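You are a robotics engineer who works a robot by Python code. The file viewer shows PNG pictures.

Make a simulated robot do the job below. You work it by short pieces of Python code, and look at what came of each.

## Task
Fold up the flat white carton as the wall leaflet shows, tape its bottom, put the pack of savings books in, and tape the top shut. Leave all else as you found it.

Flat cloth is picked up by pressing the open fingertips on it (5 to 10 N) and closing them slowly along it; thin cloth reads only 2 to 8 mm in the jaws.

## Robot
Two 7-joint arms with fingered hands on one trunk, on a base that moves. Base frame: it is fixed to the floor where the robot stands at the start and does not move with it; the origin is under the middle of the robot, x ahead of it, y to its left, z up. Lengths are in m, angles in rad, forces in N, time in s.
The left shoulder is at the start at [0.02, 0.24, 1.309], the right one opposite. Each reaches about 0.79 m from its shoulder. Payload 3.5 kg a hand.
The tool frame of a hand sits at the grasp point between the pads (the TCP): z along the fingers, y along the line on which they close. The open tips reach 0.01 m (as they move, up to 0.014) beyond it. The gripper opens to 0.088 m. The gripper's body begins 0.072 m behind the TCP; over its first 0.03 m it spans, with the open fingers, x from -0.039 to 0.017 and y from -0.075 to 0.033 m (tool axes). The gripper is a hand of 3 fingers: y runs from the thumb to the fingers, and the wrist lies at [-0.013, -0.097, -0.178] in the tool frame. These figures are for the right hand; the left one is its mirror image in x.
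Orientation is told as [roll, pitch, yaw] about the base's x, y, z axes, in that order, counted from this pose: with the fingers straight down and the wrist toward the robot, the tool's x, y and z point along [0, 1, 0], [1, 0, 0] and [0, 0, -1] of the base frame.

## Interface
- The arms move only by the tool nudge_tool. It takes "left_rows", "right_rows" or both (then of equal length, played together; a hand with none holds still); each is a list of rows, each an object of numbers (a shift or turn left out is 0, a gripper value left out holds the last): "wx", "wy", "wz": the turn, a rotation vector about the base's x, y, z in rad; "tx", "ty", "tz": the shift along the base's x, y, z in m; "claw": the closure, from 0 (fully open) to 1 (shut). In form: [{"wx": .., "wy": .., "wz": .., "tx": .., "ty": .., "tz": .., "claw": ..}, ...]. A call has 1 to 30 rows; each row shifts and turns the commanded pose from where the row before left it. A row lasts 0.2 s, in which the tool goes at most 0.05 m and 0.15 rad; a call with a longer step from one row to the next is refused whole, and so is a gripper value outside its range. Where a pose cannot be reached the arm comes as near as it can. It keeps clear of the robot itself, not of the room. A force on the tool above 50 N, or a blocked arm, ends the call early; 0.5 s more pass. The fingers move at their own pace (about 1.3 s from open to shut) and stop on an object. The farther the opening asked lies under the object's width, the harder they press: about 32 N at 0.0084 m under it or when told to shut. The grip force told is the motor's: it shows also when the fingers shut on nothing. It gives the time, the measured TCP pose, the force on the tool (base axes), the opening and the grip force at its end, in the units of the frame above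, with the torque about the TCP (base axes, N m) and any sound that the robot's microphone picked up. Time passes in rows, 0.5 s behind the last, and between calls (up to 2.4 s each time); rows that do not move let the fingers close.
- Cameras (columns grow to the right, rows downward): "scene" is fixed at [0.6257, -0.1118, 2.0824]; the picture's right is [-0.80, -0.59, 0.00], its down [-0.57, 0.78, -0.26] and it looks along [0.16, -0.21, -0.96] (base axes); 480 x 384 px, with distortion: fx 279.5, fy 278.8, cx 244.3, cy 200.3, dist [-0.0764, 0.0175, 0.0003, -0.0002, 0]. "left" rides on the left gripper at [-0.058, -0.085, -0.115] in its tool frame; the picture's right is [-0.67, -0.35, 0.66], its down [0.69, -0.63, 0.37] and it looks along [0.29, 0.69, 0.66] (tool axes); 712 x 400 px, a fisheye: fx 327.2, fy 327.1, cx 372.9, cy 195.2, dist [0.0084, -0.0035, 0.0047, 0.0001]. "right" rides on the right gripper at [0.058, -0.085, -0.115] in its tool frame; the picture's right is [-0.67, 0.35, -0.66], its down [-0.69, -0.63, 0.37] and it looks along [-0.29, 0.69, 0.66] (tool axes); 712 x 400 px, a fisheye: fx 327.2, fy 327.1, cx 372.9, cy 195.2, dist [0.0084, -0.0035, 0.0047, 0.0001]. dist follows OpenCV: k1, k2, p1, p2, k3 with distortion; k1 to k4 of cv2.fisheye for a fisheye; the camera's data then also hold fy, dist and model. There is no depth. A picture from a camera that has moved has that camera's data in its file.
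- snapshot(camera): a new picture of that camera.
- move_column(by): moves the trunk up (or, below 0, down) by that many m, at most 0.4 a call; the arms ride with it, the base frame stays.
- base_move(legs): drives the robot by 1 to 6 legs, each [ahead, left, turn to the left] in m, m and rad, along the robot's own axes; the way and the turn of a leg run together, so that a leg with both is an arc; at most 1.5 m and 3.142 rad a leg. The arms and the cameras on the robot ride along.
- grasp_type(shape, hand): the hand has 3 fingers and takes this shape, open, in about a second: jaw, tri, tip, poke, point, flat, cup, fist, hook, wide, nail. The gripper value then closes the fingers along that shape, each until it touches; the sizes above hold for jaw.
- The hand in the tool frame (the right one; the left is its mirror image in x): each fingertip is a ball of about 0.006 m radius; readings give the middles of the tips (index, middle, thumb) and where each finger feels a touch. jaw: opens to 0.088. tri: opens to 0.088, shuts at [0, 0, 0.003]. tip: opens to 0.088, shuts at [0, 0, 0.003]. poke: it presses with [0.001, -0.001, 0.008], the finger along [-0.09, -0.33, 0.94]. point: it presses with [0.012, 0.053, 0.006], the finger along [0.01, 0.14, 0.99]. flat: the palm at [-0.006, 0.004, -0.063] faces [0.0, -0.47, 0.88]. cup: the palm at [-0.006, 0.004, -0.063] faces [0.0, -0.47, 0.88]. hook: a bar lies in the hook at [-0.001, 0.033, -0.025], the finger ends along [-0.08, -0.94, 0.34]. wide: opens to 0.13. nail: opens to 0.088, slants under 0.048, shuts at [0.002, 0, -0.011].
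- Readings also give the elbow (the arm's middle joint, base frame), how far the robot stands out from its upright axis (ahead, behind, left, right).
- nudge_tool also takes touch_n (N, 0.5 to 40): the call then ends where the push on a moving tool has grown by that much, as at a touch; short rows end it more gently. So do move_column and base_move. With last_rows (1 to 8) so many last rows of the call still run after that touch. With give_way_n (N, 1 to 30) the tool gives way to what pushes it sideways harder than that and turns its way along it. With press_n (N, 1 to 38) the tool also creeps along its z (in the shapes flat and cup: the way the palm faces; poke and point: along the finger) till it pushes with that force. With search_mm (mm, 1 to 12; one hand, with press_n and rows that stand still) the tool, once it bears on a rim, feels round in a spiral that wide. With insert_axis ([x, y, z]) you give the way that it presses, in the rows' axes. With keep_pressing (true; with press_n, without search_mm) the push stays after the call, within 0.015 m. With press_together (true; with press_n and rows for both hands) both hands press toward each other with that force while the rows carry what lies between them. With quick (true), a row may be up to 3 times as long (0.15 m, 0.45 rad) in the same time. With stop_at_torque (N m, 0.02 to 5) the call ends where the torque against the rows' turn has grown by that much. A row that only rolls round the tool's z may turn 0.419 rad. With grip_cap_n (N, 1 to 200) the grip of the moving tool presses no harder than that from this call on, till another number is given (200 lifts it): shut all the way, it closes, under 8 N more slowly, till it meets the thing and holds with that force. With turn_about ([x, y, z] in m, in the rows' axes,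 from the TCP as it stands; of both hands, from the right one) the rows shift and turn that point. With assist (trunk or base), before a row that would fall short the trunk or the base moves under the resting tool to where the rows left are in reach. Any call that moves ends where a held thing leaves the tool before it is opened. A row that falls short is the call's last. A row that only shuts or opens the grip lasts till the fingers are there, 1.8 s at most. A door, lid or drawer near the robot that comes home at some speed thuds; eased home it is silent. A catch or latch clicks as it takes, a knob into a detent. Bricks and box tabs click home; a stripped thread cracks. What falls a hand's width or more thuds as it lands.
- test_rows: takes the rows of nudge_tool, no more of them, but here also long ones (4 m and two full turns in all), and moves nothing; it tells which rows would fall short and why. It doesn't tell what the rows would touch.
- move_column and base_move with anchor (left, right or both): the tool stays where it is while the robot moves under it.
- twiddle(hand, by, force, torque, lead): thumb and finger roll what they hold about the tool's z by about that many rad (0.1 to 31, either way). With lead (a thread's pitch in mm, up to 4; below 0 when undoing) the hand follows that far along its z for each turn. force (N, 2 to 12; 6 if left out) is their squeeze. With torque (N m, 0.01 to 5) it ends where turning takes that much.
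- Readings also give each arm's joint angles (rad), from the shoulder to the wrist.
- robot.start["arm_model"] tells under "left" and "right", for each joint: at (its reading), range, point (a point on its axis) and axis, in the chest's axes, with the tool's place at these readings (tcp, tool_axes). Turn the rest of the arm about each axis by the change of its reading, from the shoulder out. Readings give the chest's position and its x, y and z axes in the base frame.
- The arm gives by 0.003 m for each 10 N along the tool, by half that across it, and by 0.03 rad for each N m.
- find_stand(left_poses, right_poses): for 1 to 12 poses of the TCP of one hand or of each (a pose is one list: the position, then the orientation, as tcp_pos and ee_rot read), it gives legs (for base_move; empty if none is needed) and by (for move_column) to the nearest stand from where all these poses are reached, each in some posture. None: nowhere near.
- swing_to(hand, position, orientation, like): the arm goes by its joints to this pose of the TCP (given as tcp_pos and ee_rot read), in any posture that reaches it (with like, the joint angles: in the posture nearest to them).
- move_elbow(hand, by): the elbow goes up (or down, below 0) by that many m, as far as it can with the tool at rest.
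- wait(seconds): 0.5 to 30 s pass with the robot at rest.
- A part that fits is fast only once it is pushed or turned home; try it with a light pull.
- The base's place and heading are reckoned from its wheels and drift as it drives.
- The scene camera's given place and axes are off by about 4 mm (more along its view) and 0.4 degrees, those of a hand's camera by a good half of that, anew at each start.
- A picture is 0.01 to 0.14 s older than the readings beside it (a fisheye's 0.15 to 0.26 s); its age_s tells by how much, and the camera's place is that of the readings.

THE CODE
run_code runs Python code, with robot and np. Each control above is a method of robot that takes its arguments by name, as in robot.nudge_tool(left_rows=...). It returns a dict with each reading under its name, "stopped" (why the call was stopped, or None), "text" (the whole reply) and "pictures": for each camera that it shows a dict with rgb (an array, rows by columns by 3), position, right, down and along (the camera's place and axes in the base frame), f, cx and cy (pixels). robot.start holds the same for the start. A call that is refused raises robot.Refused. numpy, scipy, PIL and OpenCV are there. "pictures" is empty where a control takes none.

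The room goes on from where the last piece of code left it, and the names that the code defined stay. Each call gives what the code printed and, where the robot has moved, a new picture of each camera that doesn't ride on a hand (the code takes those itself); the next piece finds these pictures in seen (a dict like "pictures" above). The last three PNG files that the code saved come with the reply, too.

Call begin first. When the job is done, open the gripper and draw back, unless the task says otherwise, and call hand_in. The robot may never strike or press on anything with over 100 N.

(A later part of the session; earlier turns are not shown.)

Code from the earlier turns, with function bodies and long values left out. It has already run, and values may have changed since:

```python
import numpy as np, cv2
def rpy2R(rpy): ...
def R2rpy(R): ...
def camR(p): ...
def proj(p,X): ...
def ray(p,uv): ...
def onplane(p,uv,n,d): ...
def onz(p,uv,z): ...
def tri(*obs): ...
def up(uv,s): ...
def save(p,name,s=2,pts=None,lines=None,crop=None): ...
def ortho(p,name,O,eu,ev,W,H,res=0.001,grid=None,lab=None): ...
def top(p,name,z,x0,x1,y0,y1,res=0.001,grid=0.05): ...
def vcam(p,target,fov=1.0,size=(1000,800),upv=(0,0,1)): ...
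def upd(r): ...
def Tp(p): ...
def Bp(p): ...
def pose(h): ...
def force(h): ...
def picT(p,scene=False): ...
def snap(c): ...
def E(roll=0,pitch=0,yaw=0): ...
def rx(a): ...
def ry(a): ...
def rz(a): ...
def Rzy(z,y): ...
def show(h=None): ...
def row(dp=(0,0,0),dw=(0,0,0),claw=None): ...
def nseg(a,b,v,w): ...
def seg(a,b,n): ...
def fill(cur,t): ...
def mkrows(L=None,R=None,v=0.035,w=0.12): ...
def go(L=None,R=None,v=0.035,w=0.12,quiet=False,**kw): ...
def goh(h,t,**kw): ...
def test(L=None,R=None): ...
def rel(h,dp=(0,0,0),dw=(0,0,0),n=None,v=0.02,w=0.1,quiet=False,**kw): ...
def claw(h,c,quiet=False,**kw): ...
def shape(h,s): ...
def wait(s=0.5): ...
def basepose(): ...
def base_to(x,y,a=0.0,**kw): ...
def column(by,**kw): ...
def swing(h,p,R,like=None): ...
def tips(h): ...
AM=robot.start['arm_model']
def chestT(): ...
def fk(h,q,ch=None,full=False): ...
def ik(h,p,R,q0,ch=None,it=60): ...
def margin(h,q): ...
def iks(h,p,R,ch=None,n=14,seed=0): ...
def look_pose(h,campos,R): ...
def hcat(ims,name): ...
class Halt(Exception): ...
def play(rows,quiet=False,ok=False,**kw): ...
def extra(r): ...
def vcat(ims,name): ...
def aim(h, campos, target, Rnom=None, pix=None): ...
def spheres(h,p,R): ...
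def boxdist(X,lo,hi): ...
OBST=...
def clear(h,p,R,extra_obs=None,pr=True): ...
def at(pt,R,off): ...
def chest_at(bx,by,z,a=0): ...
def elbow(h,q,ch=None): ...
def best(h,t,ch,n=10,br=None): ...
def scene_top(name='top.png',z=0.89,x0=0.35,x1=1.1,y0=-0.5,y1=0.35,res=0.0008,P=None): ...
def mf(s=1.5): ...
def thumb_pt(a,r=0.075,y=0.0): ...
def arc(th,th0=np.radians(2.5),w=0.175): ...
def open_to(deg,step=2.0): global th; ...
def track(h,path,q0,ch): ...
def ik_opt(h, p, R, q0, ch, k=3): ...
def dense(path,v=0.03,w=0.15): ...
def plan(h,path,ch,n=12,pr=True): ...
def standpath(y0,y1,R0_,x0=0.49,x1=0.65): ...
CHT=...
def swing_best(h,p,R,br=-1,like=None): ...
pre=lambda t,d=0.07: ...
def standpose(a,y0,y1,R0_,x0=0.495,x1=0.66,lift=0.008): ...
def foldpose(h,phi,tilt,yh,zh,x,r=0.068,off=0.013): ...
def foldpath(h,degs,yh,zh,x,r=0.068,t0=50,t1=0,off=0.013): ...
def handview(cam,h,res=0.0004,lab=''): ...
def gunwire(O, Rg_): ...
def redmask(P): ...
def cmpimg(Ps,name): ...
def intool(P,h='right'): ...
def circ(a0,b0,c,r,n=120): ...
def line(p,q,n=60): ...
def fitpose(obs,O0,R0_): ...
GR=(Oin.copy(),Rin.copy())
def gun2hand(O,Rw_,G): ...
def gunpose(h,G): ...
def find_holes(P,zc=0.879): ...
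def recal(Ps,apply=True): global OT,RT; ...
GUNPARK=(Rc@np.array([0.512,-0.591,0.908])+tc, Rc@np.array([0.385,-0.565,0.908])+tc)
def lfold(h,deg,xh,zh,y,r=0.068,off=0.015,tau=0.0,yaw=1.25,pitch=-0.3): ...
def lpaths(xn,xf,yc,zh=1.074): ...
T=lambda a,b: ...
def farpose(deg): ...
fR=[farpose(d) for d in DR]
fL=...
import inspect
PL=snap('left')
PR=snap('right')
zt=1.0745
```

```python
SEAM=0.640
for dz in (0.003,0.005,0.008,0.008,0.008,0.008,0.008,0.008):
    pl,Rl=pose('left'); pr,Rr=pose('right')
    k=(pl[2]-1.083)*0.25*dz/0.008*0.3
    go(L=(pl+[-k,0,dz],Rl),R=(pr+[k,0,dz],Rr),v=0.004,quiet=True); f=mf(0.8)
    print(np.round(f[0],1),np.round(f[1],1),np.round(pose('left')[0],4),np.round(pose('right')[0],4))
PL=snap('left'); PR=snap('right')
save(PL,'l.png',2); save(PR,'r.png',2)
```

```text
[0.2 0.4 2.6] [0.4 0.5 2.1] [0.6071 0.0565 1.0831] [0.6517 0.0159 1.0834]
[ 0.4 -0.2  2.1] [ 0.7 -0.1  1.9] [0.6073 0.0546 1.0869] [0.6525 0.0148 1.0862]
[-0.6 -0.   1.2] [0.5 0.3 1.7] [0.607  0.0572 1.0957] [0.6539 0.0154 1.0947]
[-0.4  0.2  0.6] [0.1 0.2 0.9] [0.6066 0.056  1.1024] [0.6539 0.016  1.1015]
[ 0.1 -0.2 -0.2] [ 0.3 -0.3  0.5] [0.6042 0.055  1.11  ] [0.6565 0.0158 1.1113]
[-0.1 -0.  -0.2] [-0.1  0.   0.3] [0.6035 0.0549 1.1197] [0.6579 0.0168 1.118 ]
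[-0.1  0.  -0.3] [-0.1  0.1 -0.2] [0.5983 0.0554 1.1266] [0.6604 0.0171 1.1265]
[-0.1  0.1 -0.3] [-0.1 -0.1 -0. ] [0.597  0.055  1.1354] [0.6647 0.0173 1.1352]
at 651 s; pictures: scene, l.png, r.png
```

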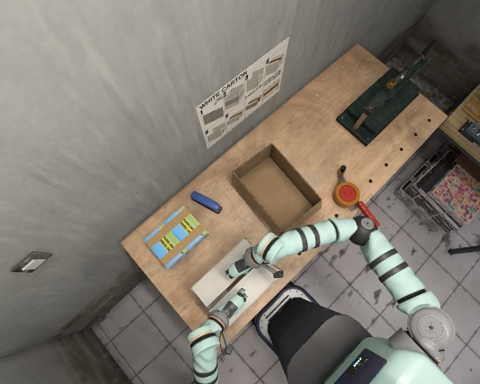

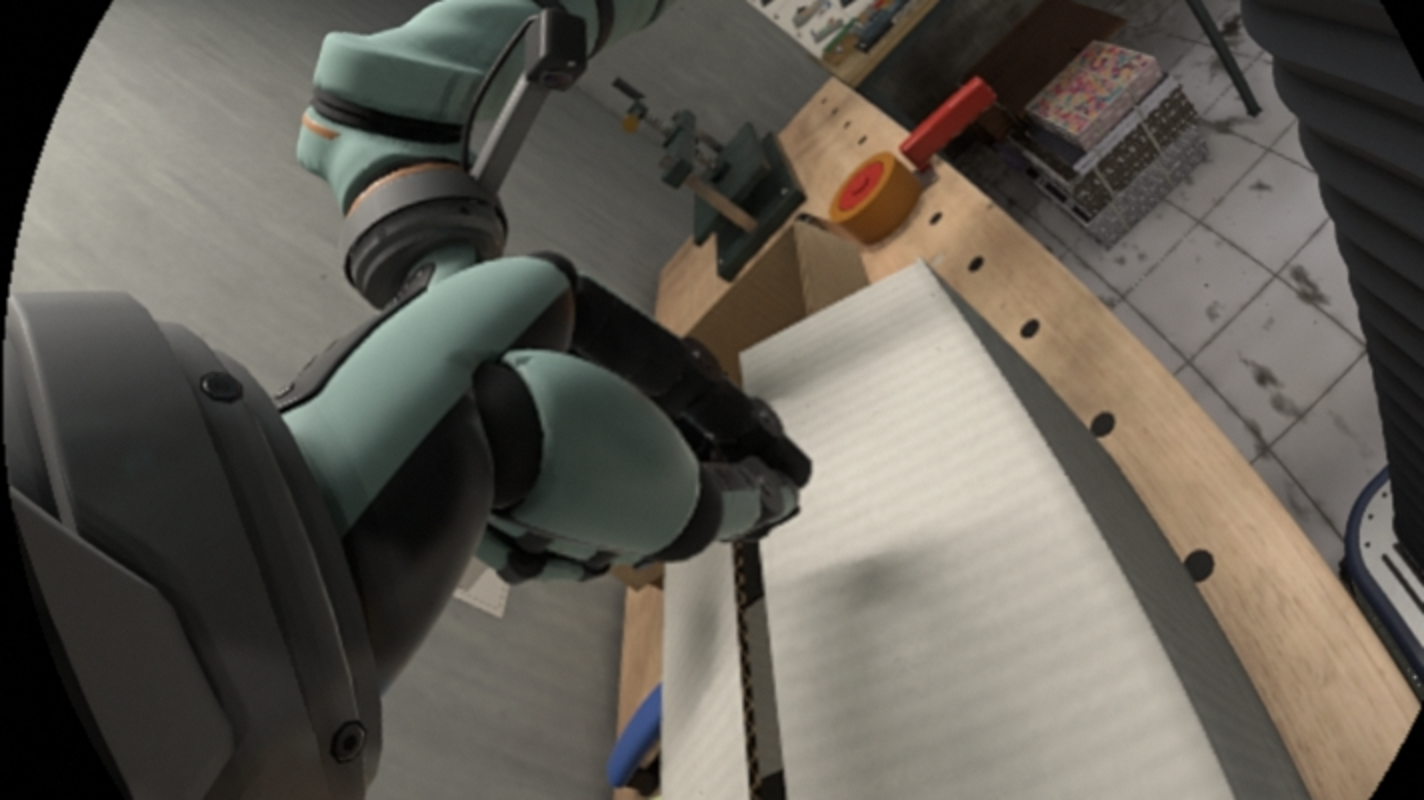

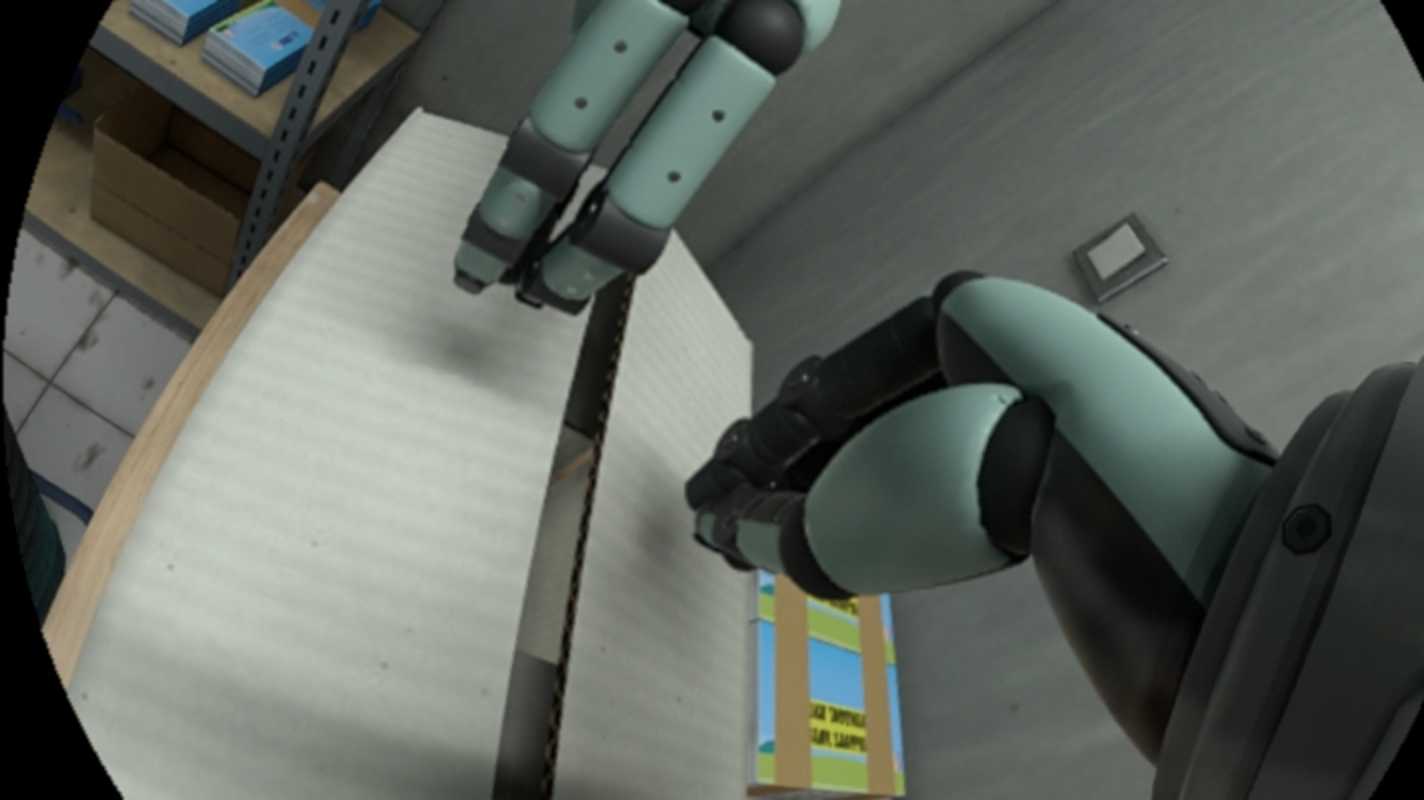

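```python
pl,Rl=pose('left'); pr,Rr=pose('right')
go(L=(pl+[-0.02,0.06,0.09],Rl),R=(pr+[-0.03,-0.08,0.09],Rr),v=0.03)
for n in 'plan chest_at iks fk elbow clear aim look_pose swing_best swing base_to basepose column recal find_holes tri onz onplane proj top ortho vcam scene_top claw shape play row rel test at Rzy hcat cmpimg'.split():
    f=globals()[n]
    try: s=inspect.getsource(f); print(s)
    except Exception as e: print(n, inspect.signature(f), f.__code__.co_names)
print(OBST); print(GUNPARK); print(GR)
```

```text
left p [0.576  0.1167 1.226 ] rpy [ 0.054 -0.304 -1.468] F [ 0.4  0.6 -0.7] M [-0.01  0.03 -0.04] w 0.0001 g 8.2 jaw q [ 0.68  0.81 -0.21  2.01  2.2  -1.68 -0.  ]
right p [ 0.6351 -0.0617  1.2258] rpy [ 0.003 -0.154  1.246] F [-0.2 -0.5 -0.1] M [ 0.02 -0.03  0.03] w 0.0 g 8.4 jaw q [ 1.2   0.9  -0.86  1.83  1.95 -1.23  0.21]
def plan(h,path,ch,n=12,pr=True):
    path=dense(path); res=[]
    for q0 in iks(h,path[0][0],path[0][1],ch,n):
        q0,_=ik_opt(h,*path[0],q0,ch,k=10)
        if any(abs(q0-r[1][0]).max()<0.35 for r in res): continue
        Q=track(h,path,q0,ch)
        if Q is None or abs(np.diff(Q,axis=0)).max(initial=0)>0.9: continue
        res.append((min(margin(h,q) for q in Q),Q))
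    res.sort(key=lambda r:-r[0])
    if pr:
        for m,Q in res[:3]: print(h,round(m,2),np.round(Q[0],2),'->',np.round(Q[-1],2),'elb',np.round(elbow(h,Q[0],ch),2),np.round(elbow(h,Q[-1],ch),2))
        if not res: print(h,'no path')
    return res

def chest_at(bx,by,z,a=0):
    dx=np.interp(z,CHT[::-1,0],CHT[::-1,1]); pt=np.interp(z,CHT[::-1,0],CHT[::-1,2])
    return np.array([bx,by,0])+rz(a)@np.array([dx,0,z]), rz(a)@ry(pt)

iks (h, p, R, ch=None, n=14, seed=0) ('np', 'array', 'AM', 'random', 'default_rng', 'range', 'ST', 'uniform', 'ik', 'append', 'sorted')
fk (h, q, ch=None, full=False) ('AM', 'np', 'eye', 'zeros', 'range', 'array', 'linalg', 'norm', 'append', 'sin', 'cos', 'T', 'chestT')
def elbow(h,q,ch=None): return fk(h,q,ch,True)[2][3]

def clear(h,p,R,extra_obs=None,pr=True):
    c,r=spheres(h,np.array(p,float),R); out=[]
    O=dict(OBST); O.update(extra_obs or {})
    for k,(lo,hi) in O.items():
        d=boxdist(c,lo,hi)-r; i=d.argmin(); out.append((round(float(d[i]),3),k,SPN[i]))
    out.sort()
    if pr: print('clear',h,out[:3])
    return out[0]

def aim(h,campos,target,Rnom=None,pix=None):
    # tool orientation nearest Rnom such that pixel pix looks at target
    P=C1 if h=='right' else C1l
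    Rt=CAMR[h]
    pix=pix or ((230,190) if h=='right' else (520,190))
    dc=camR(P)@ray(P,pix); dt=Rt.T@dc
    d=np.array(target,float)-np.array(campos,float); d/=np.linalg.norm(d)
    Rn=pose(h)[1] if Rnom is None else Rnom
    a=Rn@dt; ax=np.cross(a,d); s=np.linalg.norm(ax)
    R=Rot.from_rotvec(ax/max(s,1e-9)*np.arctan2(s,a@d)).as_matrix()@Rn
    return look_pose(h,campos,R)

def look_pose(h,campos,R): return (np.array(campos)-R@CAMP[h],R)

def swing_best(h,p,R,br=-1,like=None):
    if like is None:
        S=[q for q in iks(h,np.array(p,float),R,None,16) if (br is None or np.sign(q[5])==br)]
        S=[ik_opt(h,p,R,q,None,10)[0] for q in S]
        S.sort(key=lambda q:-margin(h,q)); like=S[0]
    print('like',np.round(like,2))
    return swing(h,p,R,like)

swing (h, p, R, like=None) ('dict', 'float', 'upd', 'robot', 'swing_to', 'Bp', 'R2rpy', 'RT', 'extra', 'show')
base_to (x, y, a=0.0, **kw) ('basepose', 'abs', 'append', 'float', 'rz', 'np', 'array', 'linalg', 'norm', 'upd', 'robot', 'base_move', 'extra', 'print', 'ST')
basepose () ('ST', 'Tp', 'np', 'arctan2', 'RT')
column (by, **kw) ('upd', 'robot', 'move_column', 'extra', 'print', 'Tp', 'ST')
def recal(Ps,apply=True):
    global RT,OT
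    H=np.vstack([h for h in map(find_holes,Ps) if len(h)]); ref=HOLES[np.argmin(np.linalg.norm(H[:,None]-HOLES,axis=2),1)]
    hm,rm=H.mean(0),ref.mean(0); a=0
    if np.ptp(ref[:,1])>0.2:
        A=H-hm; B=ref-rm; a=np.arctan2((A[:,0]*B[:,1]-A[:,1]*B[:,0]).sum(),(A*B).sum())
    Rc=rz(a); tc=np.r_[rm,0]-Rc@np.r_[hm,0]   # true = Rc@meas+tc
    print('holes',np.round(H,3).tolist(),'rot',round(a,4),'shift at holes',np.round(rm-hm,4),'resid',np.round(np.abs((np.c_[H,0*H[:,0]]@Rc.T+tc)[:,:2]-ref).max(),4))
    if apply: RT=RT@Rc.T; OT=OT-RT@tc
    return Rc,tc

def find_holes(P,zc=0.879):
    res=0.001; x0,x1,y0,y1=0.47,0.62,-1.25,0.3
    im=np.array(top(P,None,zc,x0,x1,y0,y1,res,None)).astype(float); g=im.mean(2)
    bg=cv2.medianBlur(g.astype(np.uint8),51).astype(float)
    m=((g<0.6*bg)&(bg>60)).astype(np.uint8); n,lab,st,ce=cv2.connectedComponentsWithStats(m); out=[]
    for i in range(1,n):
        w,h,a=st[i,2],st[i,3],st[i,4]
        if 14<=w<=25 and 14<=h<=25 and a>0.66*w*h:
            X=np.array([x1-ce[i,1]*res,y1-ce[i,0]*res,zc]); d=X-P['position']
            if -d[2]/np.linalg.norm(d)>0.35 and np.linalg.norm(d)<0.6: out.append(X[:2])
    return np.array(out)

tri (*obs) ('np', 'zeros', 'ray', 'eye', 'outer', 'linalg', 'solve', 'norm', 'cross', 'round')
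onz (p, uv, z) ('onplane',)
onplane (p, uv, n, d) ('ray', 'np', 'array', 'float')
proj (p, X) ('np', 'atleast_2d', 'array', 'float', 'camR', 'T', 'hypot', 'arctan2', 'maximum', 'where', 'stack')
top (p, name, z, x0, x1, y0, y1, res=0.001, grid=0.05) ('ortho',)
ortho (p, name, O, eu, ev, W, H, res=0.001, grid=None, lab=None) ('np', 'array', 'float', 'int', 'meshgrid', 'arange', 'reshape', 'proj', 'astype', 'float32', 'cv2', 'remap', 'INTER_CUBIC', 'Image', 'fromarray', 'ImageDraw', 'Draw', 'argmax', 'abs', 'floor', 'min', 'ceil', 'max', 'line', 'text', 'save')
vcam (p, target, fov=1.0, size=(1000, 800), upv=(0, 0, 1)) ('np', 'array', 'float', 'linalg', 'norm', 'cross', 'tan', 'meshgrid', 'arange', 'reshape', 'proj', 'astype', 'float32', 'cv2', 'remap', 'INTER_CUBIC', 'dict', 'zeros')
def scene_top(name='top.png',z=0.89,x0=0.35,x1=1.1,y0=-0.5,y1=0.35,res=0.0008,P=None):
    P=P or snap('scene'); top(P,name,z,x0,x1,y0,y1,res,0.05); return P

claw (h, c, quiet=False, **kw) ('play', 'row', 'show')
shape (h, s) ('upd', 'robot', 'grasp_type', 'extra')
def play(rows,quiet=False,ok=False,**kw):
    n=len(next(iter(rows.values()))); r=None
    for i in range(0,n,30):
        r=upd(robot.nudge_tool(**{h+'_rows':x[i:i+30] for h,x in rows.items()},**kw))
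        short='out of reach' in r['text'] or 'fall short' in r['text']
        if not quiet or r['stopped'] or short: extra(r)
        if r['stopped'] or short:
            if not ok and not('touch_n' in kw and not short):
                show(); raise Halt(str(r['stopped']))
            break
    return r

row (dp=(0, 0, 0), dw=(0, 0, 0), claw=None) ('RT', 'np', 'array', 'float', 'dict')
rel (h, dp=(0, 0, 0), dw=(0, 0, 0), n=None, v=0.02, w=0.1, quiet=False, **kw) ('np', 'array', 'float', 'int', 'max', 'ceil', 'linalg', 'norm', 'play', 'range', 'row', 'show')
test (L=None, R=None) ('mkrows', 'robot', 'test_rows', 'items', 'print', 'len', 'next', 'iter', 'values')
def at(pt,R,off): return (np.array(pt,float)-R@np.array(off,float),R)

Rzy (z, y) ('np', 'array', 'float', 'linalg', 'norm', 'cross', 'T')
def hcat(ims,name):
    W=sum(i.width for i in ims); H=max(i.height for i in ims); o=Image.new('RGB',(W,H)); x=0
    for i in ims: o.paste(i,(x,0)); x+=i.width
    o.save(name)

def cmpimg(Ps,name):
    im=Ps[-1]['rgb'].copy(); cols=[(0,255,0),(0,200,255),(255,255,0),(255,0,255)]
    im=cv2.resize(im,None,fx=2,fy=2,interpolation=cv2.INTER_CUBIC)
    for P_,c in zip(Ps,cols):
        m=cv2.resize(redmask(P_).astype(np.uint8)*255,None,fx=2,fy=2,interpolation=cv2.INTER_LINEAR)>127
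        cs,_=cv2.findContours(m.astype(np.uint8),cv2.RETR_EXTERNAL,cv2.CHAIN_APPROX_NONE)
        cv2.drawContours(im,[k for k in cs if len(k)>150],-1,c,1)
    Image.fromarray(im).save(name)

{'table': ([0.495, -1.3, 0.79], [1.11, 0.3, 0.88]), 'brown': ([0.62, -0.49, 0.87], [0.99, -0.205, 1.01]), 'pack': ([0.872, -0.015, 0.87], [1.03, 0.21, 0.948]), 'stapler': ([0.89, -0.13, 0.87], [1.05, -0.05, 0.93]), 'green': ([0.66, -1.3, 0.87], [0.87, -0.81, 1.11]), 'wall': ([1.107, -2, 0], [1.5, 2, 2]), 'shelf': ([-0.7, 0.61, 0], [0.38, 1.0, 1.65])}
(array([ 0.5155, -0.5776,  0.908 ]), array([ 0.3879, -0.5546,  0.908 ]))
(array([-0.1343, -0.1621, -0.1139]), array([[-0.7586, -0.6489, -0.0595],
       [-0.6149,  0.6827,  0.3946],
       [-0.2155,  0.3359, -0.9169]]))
at 653 s; pictures: scene
```

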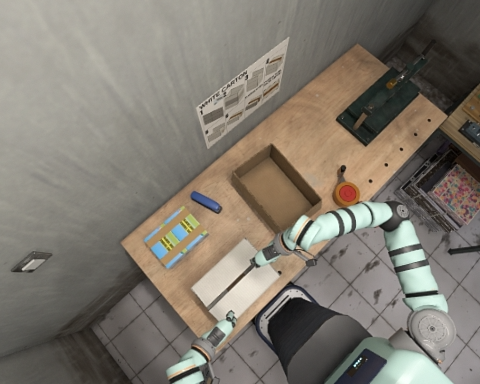

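```python
RGL=np.array([[-0.759,0.615,0.216],[0.649,0.683,0.336],[0.06,0.395,-0.917]]).T
U_,_,V_=np.linalg.svd(RGL); RGL=U_@V_
def GLat(a0,pt=(0,-0.013,-0.058)): return (np.array(pt)-RGL@[a0,0.0335,0],RGL)
GL0=GLat(-0.24); print(GL0)
def gunlying(front,yaw):
    R=rz(yaw); return np.array(front)-R@[-0.1653,0.0335,0],R
def Rlean(l): l=np.radians(l); a=np.array([0,-np.sin(l),-np.cos(l)]); c=np.array([-1.,0,0]); return np.c_[a,np.cross(c,a),c]
O_,R_=gunlying([0.49,-0.573,0.908],-0.18)
pk=gun2hand(O_,R_,GL0); print(pk, 'wrist',pk[0]+pk[1]@[0.013,-0.097,-0.178])
print(CHT)
print([np.round(j['range'],2) for j in AM['left']['joints']] if isinstance(AM['left'],dict) and 'joints' in AM['left'] else AM['left'])
for (bx,by,a,z) in [(0.0,-0.7,0,1.33),(0.0,-0.7,0.4,1.33),(0.05,-0.7,0.7,1.33),(-0.05,-0.7,0.3,1.25),(0.1,-0.7,0.5,1.33)]:
    print(bx,by,a,z); plan('left',[(pk[0]+[0,0,0.08],pk[1]),pk,(pk[0]+[-0.03,0,0.25],pk[1])],chest_at(bx,by,z,a),n=8)
```

```text
(array([-0.2038,  0.1117, -0.0175]), array([[-0.7586,  0.6488,  0.0595],
       [ 0.6148,  0.6827,  0.3949],
       [ 0.2156,  0.3362, -0.9168]]))
(array([ 0.4418, -0.5354,  0.86  ]), array([[-0.6302,  0.7271,  0.2723],
       [ 0.7741,  0.5616,  0.2922],
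       [ 0.0595,  0.3949, -0.9168]])) wrist [ 0.3146 -0.6318  0.9856]
[[ 1.381  -0.02    0.    ]
 [ 1.33   -0.0256  0.0089]
 [ 1.308  -0.023   0.017 ]
 [ 1.275  -0.024   0.033 ]
 [ 1.2035 -0.004   0.085 ]
 [ 1.12    0.0206  0.175 ]
 [ 1.      0.07    0.32  ]]
{'at': [0.2693, 0.08587, -0.25203, 2.02092, 0.59236, -1.98287, 0.98384], 'range': [[-1.15192, 2.96706], [-0.40143, 2.56563], [-2.56563, 2.56563], [0.03491, 2.51327], [-2.86234, 2.86234], [-2.86234, 2.86234], [-3.00197, 3.00197]], 'point': [[0.0381, 0.1731, 0.0012], [0.0434, 0.2403, 0.0018], [0.067, 0.2471, -0.0851], [0.1486, 0.2536, -0.2814], [0.2323, 0.2218, -0.2469], [0.3711, 0.1587, -0.1263], [0.4049, 0.1587, -0.1696]], 'axis': [[0.0004, -0.9554, -0.2955], [0.9636, -0.0786, 0.2556], [-0.2614, -0.0753, 0.9623], [-0.2949, -0.943, -0.1539], [-0.7138, 0.3245, -0.6206], [-0.876, -0.4798, -0.0492], [-0.6152, -0.0001, 0.7884]], 'slides': [False, False, False, False, False, False, False], 'tcp': [0.4709, 0.146, -0.3024], 'tool_axes': [[-0.0002, 1.0, 0.0], [0.9999, 0.0002, 0.0169], [0.0169, 0.0, -0.9999]]}
0.0 -0.7 0 1.33
left 0.36 [ 0.25  0.16 -0.7   1.68 -0.13 -1.96  1.97] -> [ 0.29 -0.04 -0.53  2.14 -0.08 -2.36  1.6 ] elb [ 0.11 -0.43  1.04] [ 0.12 -0.49  1.05]
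left 0.06 [ 1.65  0.16 -2.45  1.68 -2.7   1.7  -0.76] -> [ 2.11  0.4  -2.31  2.16 -2.54  1.77 -0.84] elb [ 0.33 -0.52  1.33] [ 0.3  -0.5   1.49]
0.0 -0.7 0.4 1.33
left 0.35 [ 0.56 -0.02 -1.    1.33 -0.05 -1.78  1.96] -> [ 0.62 -0.05 -0.83  1.83  0.27 -2.36  1.84] elb [ 0.09 -0.45  1.08] [ 0.11 -0.45  1.09]
left 0.35 [ 0.69  0.05 -1.16  1.33  0.19 -1.89  2.15] -> [ 0.61 -0.06 -0.82  1.83  0.26 -2.36  1.83] elb [ 0.12 -0.43  1.1 ] [ 0.11 -0.45  1.09]
left 0.27 [ 0.75  0.07 -1.24  1.34  2.18  1.93 -2.16] -> [ 1.36  0.32 -1.46  1.86  2.47  2.59 -2.28] elb [ 0.13 -0.42  1.11] [ 0.21 -0.36  1.28]
0.05 -0.7 0.7 1.33
left 0.22 [ 0.78 -0.08 -1.4   1.32  0.24 -1.83  2.15] -> [ 0.73 -0.1  -1.07  1.83  0.44 -2.36  1.94] elb [ 0.11 -0.43  1.11] [ 0.11 -0.44  1.11]
left 0.21 [ 0.56 -0.14 -1.19  1.31 -0.07 -1.69  1.88] -> [ 0.74 -0.1  -1.07  1.83  0.46 -2.37  1.96] elb [ 0.08 -0.47  1.08] [ 0.11 -0.44  1.11]
left 0.21 [ 0.75 -0.08 -1.37  1.32  2.21  1.81 -2.16] -> [ 1.32  0.1  -1.43  1.84  2.41  2.49 -2.37] elb [ 0.11 -0.44  1.11] [ 0.18 -0.37  1.25]
-0.05 -0.7 0.3 1.25
left 0.25 [ 0.78  0.08 -0.92  1.46  0.27 -2.06  2.03] -> [ 0.8  -0.15 -0.55  1.81  0.26 -2.47  1.69] elb [ 0.12 -0.43  1.03] [ 0.13 -0.49  1.04]
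left 0.22 [ 0.95  0.19 -1.13  1.47  2.22  2.16 -2.35] -> [ 1.54  0.45 -1.33  1.84  2.6   2.64 -2.4 ] elb [ 0.15 -0.4   1.07] [ 0.2  -0.36  1.25]
left 0.21 [ 1.88  0.05 -2.27  1.46 -2.59  1.53 -1.1 ] -> [ 2.26  0.34 -2.08  1.83 -2.44  1.63 -1.28] elb [ 0.22 -0.49  1.3 ] [ 0.18 -0.46  1.44]
0.1 -0.7 0.5 1.33
left 0.29 [ 0.2  -0.02 -1.    1.66 -0.33 -1.73  1.73] -> [ 0.31 -0.12 -0.96  2.13  0.02 -2.35  1.62] elb [ 0.07 -0.48  1.04] [ 0.12 -0.49  1.05]
left 0.29 [ 0.4   0.09 -1.18  1.67 -0.02 -1.97  2.02] -> [ 0.31 -0.12 -0.96  2.13  0.02 -2.35  1.62] elb [ 0.11 -0.43  1.06] [ 0.12 -0.49  1.05]
left 0.03 [ 1.8  -0.27 -2.39  1.64 -2.72  1.65 -0.78] -> [ 2.33 -0.   -2.11  2.13 -2.49  1.62 -0.77] elb [ 0.31 -0.52  1.33] [ 0.28 -0.52  1.5 ]
at 653 s; pictures: none, as the robot has not moved
```

```python
def strokepts(xs,yr,yl,zt,r=0.012,lam=(5,10,25,40,58,62,22)):
    P=[((xs,yr-r,zt-0.055),lam[0]),((xs,yr-r,zt),lam[1]),((xs,yr,zt+r),lam[2]),((xs,yl,zt+r),lam[3]),((xs,yl+r,zt),lam[4]),((xs,yl+r,zt-0.055),lam[5]),((xs,yl+r+0.01,zt-0.06),lam[6])]
    return [(np.array(p),Rlean(l)) for p,l in P]
PN=np.array([0,-0.47,0.88]); PN/=np.linalg.norm(PN); PF=np.array([0,PN[2],-PN[1]])
def Rflat(psi,pitch=0.0):
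    # palm down, fingers along heading psi, tips lower by pitch
    Wd=rz(psi)@ry(pitch); f=Wd@[1,0,0]; n=Wd@[0,0,-1.]
    return np.c_[f,n,np.cross(f,n)]@np.c_[PF,PN,np.cross(PF,PN)].T
for zt_ in (1.0745,0.986):
  S=strokepts(0.64,-0.092,0.172,zt_); path=[gun2hand(O,R,GL0) for O,R in S]
  print('zt',zt_,[np.round(p+R@[0.013,-0.097,-0.178],2).tolist() for p,R in path])
  for (bx,by,z) in [(0.12,0.0,1.38),(0.18,0.0,1.33),(0.12,0.05,1.33),(0.15,0.0,1.28)]:
    print(bx,by,z); plan('left',path,chest_at(bx,by,z),n=8)
    Rf=Rflat(0.35,0.05); plan('right',[at([0.66,0.02,zt_+0.008],Rf,[0,0.085,-0.02]),at([0.59,0.02,zt_+0.008],Rf,[0,0.085,-0.02])],chest_at(bx,by,z),n=6)
```

```text
zt 1.0745 [[0.56, -0.02, 1.34], [0.56, 0.01, 1.39], [0.56, 0.1, 1.36], [0.56, 0.43, 1.3], [0.56, 0.49, 1.2], [0.56, 0.5, 1.12], [0.56, 0.37, 1.3]]
0.12 0.0 1.38
left 0.71 [ 1.43  0.4  -1.32  1.43  1.04 -0.61 -1.11] -> [ 0.66  1.13 -0.65  1.65 -0.99  0.67  0.07] elb [0.46 0.25 1.36] [0.3  0.49 1.3 ]
left 0.55 [ 1.05  0.15 -0.75  1.41  1.02 -1.05 -1.51] -> [ 0.64  1.11 -0.62  1.65 -1.03  0.69  0.09] elb [0.42 0.21 1.25] [0.3  0.48 1.29]
left 0.45 [ 1.46  0.4  -1.36  1.43 -2.41  0.58  1.77] -> [ 0.64  1.11 -0.62  1.65 -1.03  0.69  0.09] elb [0.46 0.25 1.37] [0.3  0.48 1.29]
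right 0.53 [ 0.67  0.5  -1.18  1.78  0.11 -1.17  1.59] -> [ 0.49  0.5  -1.17  1.99  0.04 -1.33  1.58] elb [ 0.35 -0.34  1.18] [ 0.3  -0.35  1.15]
right 0.25 [ 0.78  0.54 -1.31  1.78  2.62  1.2  -2.05] -> [ 0.74  0.57 -1.42  1.99  2.43  1.44 -2.06] elb [ 0.37 -0.34  1.2 ] [ 0.36 -0.35  1.2 ]
0.18 0.0 1.33
left 0.39 [ 1.52  0.48 -1.29  1.69  1.01 -0.81 -0.84] -> [ 0.4   0.71  0.07  1.91  1.98 -1.32 -2.01] elb [0.51 0.26 1.35] [0.33 0.43 1.14]
left 0.39 [ 1.1   0.2  -0.76  1.67  1.03 -1.27 -1.22] -> [ 0.4   0.69  0.08  1.91  1.98 -1.34 -2.  ] elb [0.48 0.23 1.21] [0.33 0.42 1.13]
left 0.32 [ 1.56  0.49 -1.34  1.69 -2.54  0.77  1.94] -> [ 0.49  1.22 -0.38  1.92 -1.22  0.7   0.39] elb [0.51 0.26 1.36] [0.32 0.51 1.25]
right 0.26 [ 0.59  0.52 -1.11  2.07  0.22 -1.45  1.56] -> [ 0.37  0.46 -1.11  2.25  0.1  -1.58  1.49] elb [ 0.38 -0.35  1.11] [ 0.32 -0.34  1.07]
right 0.26 [ 0.83  0.61 -1.34  2.08  2.55  1.51 -2.16] -> [ 0.87  0.6  -1.53  2.26  2.32  1.81 -2.16] elb [ 0.43 -0.36  1.17] [ 0.43 -0.35  1.17]
0.12 0.05 1.33
left 0.68 [ 1.62  0.28 -1.36  1.25  1.23 -0.6  -1.15] -> [ 0.85  1.13 -0.75  1.73 -1.13  0.57  0.4 ] elb [0.45 0.24 1.36] [0.32 0.53 1.28]
left 0.55 [ 1.72  0.29 -1.51  1.25 -2.15  0.49  1.82] -> [ 0.83  1.12 -0.73  1.73 -1.16  0.58  0.41] elb [0.45 0.24 1.39] [0.32 0.53 1.27]
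left 0.5 [ 1.3   0.1  -0.84  1.23  1.09 -0.99 -1.41] -> [ 0.86  1.14 -0.77  1.73 -1.11  0.56  0.39] elb [0.44 0.23 1.26] [0.32 0.53 1.28]
right 0.33 [ 0.63  0.65 -1.    1.96  0.28 -1.19  1.43] -> [ 0.41  0.61 -0.95  2.18  0.2  -1.34  1.38] elb [ 0.33 -0.33  1.14] [ 0.27 -0.33  1.1 ]
right 0.13 [ 1.19  0.78 -1.66  1.97  2.73  1.24 -1.69] -> [ 0.96  0.8  -1.53  2.2   2.55  1.48 -1.93] elb [ 0.41 -0.33  1.27] [ 0.38 -0.35  1.22]
0.15 0.0 1.28
left 0.59 [ 1.76  0.53 -1.41  1.57 -2.24  0.65  1.86] -> [ 0.66  1.17 -0.35  1.82 -1.32  0.85  0.47] elb [0.48 0.25 1.36] [0.32 0.5  1.21]
left 0.47 [ 1.62  0.49 -1.23  1.56  1.25 -0.8  -1.04] -> [ 0.59  0.72  0.08  1.81  2.   -1.41 -1.9 ] elb [0.49 0.26 1.32] [0.35 0.42 1.11]
left 0.46 [ 1.26  0.22 -0.69  1.55  1.17 -1.28 -1.27] -> [ 0.6   0.69  0.11  1.81  1.99 -1.45 -1.89] elb [0.47 0.22 1.2 ] [0.35 0.41 1.11]
right 0.22 [ 0.76  0.55 -1.04  2.09  0.42 -1.53  1.56] -> [ 0.51  0.44 -0.99  2.29  0.32 -1.71  1.47] elb [ 0.39 -0.35  1.1 ] [ 0.33 -0.33  1.04]
right 0.14 [ 1.03  0.66 -1.32  2.1   2.73  1.53 -2.15] -> [ 0.92  0.63 -1.34  2.3   2.49  1.81 -2.29] elb [ 0.43 -0.36  1.17] [ 0.41 -0.36  1.13]
zt 0.986 [[0.56, -0.02, 1.25], [0.56, 0.01, 1.3], [0.56, 0.1, 1.27], [0.56, 0.43, 1.21], [0.56, 0.49, 1.11], [0.56, 0.5, 1.04], [0.56, 0.37, 1.21]]
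0.12 0.0 1.38
left no path
right 0.8 [ 0.58  0.4  -1.23  1.49 -0.19 -0.93  1.68] -> [ 0.43  0.44 -1.25  1.7  -0.24 -1.09  1.69] elb [ 0.32 -0.32  1.15] [ 0.28 -0.33  1.13]
right 0.4 [ 0.67  0.43 -1.35  1.49  2.46  0.98 -1.84] -> [ 0.6   0.48 -1.45  1.7   2.31  1.2  -1.87] elb [ 0.34 -0.32  1.17] [ 0.32 -0.34  1.16]
0.18 0.0 1.33
left 0.51 [ 0.91  0.16 -0.82  1.62  0.86 -1.09 -1.36] -> [ 0.46  1.2  -0.62  1.84 -0.9   0.54  0.  ] elb [0.45 0.23 1.16] [0.31 0.5  1.24]
left 0.51 [ 1.34  0.41 -1.35  1.63  0.75 -0.73 -0.8 ] -> [ 0.46  1.2  -0.61  1.83 -0.91  0.55  0.01] elb [0.51 0.26 1.29] [0.31 0.5  1.24]
left 0.1 [ 1.22  0.38 -1.21  1.63 -2.76  0.82  1.75] -> [ 0.47  1.2  -0.63  1.84 -0.89  0.54 -0.01] elb [0.5  0.26 1.25] [0.31 0.51 1.24]
right 0.52 [ 0.5   0.48 -1.2   1.83 -0.07 -1.19  1.61] -> [ 0.32  0.48 -1.21  2.   -0.18 -1.3   1.59] elb [ 0.36 -0.34  1.09] [ 0.3  -0.35  1.07]
right 0.44 [ 0.73  0.54 -1.45  1.84  2.42  1.31 -1.95] -> [ 0.58  0.54 -1.47  2.    2.23  1.48 -2.07] elb [ 0.41 -0.35  1.14] [ 0.37 -0.35  1.11]
0.12 0.05 1.33
left 0.61 [ 1.48  0.21 -1.44  1.18  0.97 -0.47 -1.07] -> [ 0.78  1.07 -0.9   1.64 -0.82  0.46  0.  ] elb [0.45 0.24 1.31] [0.32 0.52 1.25]
left 0.45 [ 1.15  0.05 -0.89  1.17  0.95 -0.82 -1.51] -> [ 0.78  1.08 -0.91  1.64 -0.8   0.46 -0.01] elb [0.42 0.23 1.22] [0.32 0.52 1.25]
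left 0.41 [ 1.47  0.21 -1.42  1.18 -2.41  0.48  1.82] -> [ 0.78  1.08 -0.91  1.64 -0.8   0.46 -0.01] elb [0.45 0.24 1.31] [0.32 0.52 1.25]
right 0.57 [ 0.57  0.59 -1.13  1.73 -0.02 -0.96  1.55] -> [ 0.38  0.6  -1.11  1.94 -0.1  -1.09  1.52] elb [ 0.31 -0.32  1.12] [ 0.26 -0.33  1.09]
right 0.31 [ 0.95  0.67 -1.61  1.73  2.55  1.1  -1.65] -> [ 0.74  0.7  -1.51  1.94  2.39  1.27 -1.85] elb [ 0.38 -0.32  1.2 ] [ 0.34 -0.34  1.16]
0.15 0.0 1.28
left 0.58 [ 1.44  0.43 -1.28  1.56  0.98 -0.73 -0.99] -> [ 0.58  1.17 -0.53  1.78 -1.08  0.66  0.2 ] elb [0.48 0.26 1.26] [0.31 0.5  1.19]
left 0.58 [ 1.06  0.17 -0.75  1.54  0.99 -1.14 -1.39] -> [ 0.58  1.17 -0.53  1.78 -1.09  0.67  0.2 ] elb [0.45 0.22 1.14] [0.31 0.5  1.19]
left 0.34 [ 1.49  0.45 -1.34  1.56 -2.53  0.68  1.86] -> [ 0.58  1.16 -0.52  1.78 -1.1   0.67  0.2 ] elb [0.49 0.26 1.28] [0.31 0.5  1.19]
right 0.43 [ 0.65  0.52 -1.16  1.9   0.13 -1.28  1.59] -> [ 0.43  0.49 -1.13  2.09  0.03 -1.4   1.52] elb [ 0.36 -0.35  1.07] [ 0.3  -0.35  1.03]
right 0.29 [ 0.81  0.58 -1.33  1.9   2.57  1.32 -2.07] -> [ 0.78  0.59 -1.46  2.09  2.37  1.57 -2.1 ] elb [ 0.39 -0.35  1.11] [ 0.38 -0.36  1.1 ]
at 653 s; pictures: none, as the robot has not moved
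```

```python
base_to(0.0,-0.017,0)
claw('left',0.0,quiet=True); claw('right',0.0,quiet=True)
bx,by,_=basepose()[0][0],basepose()[0][1],0
print(basepose())
go(L=(np.array([0.45,0.18,1.2]),E(0,-0.3,-0.7)),R=(np.array([0.45,-0.17,1.2]),E(0,-0.3,0.9)),v=0.04)
```

```text
base (array([-0.0026, -0.0178]), np.float64(-0.0005516777767487768)) [0.481, 0.257, 0.508, 0.476]
(array([-0.0024, -0.0177]), np.float64(-0.0005516777767487768))
left p [0.4496 0.1807 1.1999] rpy [-0.004 -0.303 -0.701] F [1.  0.2 0.5] M [0.01 0.01 0.02] w 0.0816 g 0.0 jaw q [ 0.5   0.88 -0.13  2.14  1.57 -1.5   0.53]
right p [ 0.4481 -0.1695  1.2   ] rpy [-0.001 -0.297  0.902] F [ 0.1  0.  -0.6] M [ 0.02 -0.03 -0.01] w 0.0817 g 0.1 jaw q [ 0.85  1.24 -0.71  2.1   1.65 -0.91  0.35]
at 668 s; pictures: scene
```

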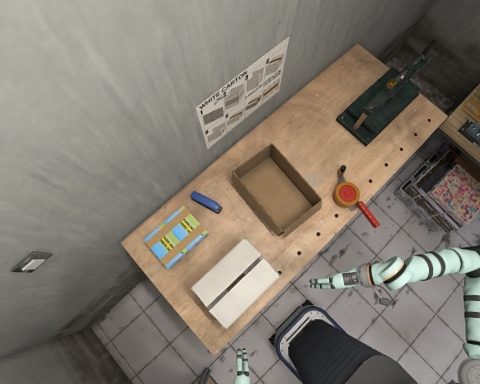

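```python
r=upd(robot.move_elbow(hand='right',by=-0.2)); extra(r)
r=upd(robot.move_elbow(hand='left',by=-0.1)); extra(r)
base_to(0.0,-0.68,0)
show()
PL=snap('left'); PR=snap('right')
save(PL,'l.png',2); save(PR,'r.png',2)
```

```text
>> left hand out of reach, approached as far as the arm can: row 1
base (array([ 0.0007, -0.6841]), np.float64(-0.01455167777674879)) [0.507, 0.257, 0.395, 0.347]
left p [ 0.458  -0.4885  1.1994] rpy [-0.004 -0.302 -0.721] F [-0.1  0.4  1. ] M [0.01 0.   0.  ] w 0.0816 g 0.0 jaw q [ 0.52  0.35  0.19  2.14  1.62 -2.15  0.55]
right p [ 0.45   -0.8399  1.2006] rpy [-0.002 -0.295  0.885] F [-0.2 -0.6 -0.3] M [-0.    0.02 -0.02] w 0.0817 g 0.1 jaw q [ 0.58  0.23  0.17  2.08  1.72 -2.26  0.49]
at 677 s; pictures: scene, l.png, r.png
```

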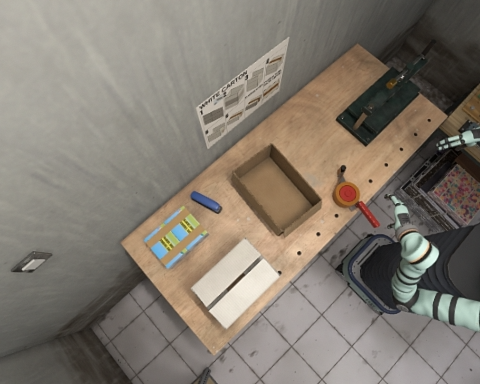

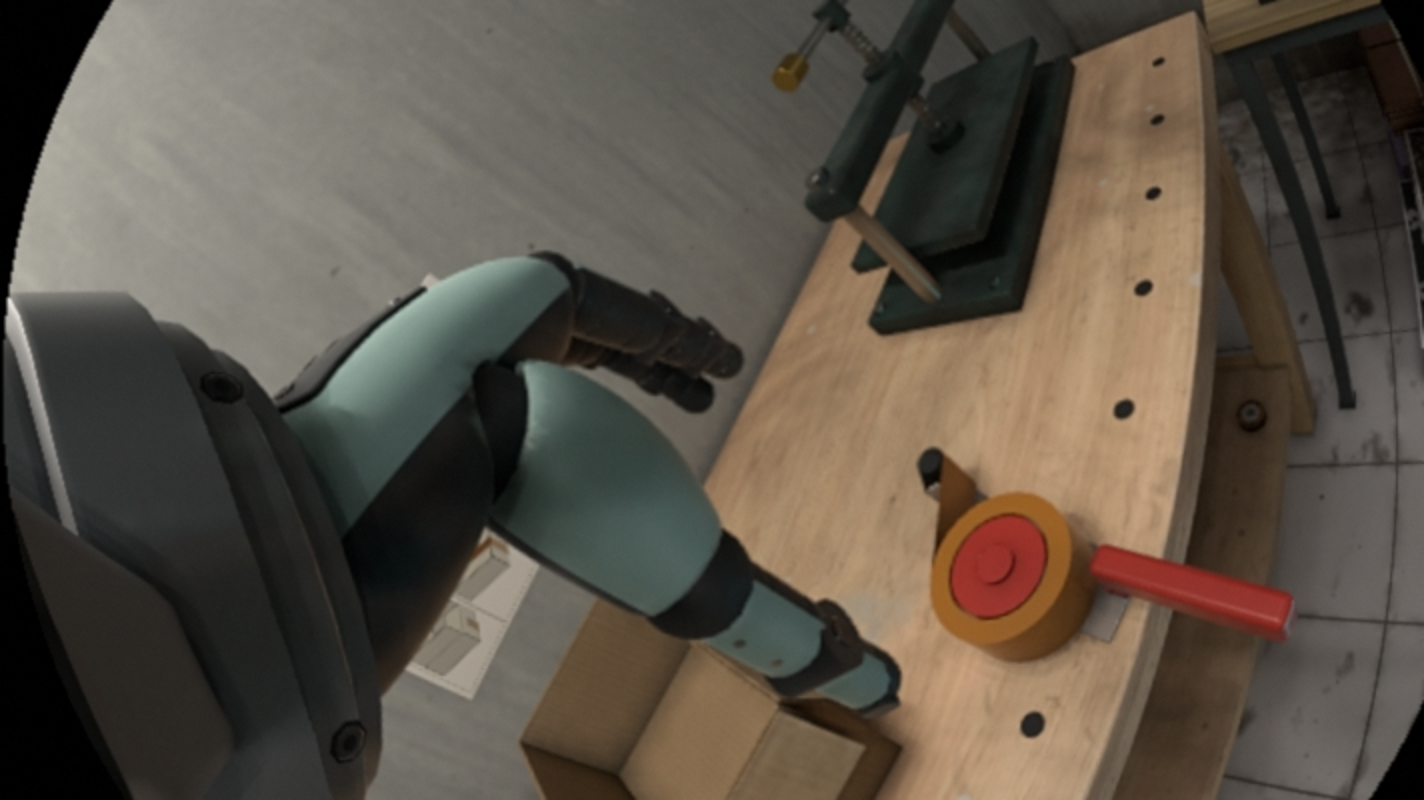

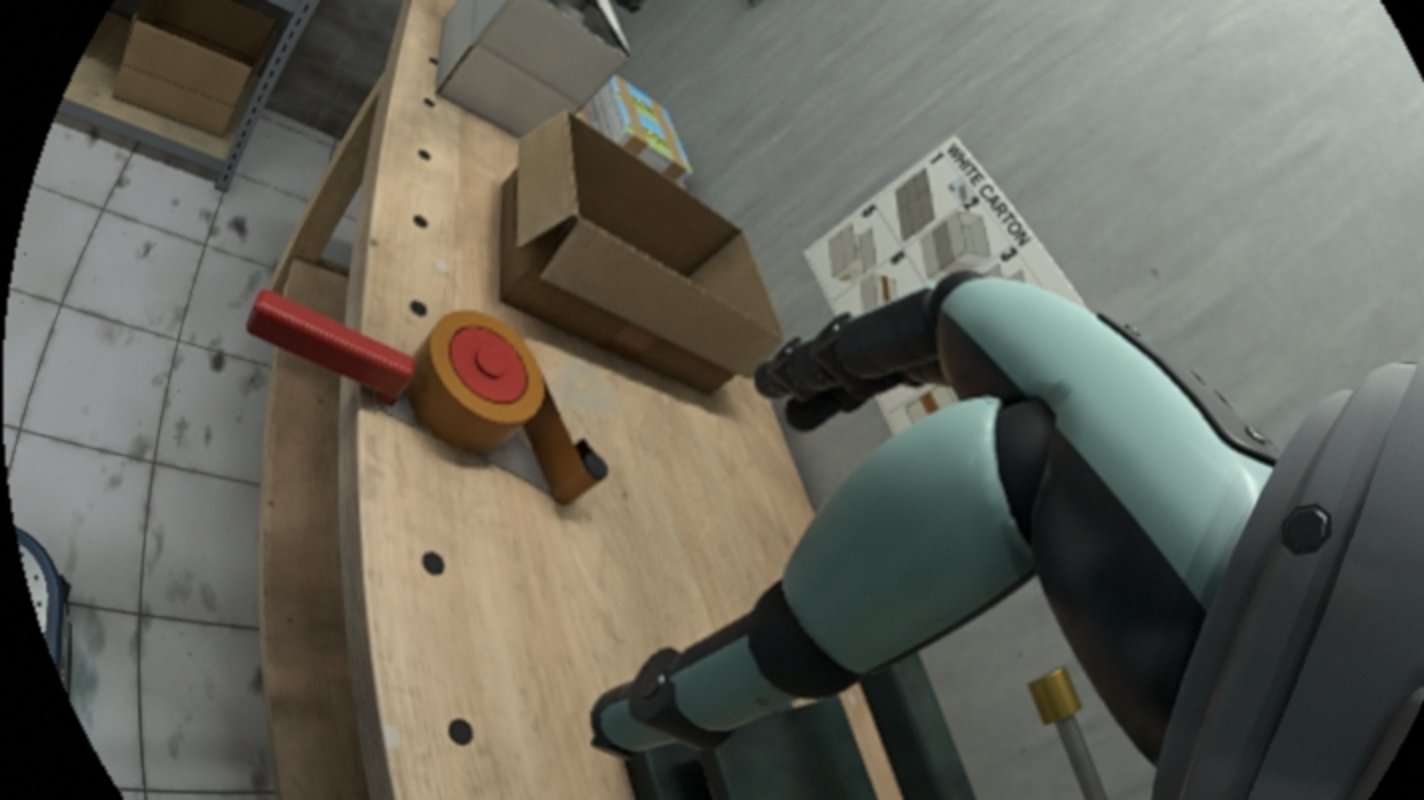

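```python
recal([PL,PR])
PL=snap('left'); PR=snap('right')
O_,R_=gunlying(GUNPARK[0],-0.18)
save(PL,'l.png',2,lines=gunwire(O_,R_),crop=None); save(PR,'r.png',2,lines=gunwire(O_,R_))
top(PL,'t.png',0.925,0.35,0.75,-0.75,-0.42,0.0005,0.02)
```

```text
holes [[0.548, -0.48], [0.545, -0.722], [0.543, -0.843], [0.545, -0.721], [0.543, -0.842]] rot 0.0145 shift at holes [0.0003 0.0065] resid 0.0016
at 679 s; pictures: l.png, r.png, t.png
```

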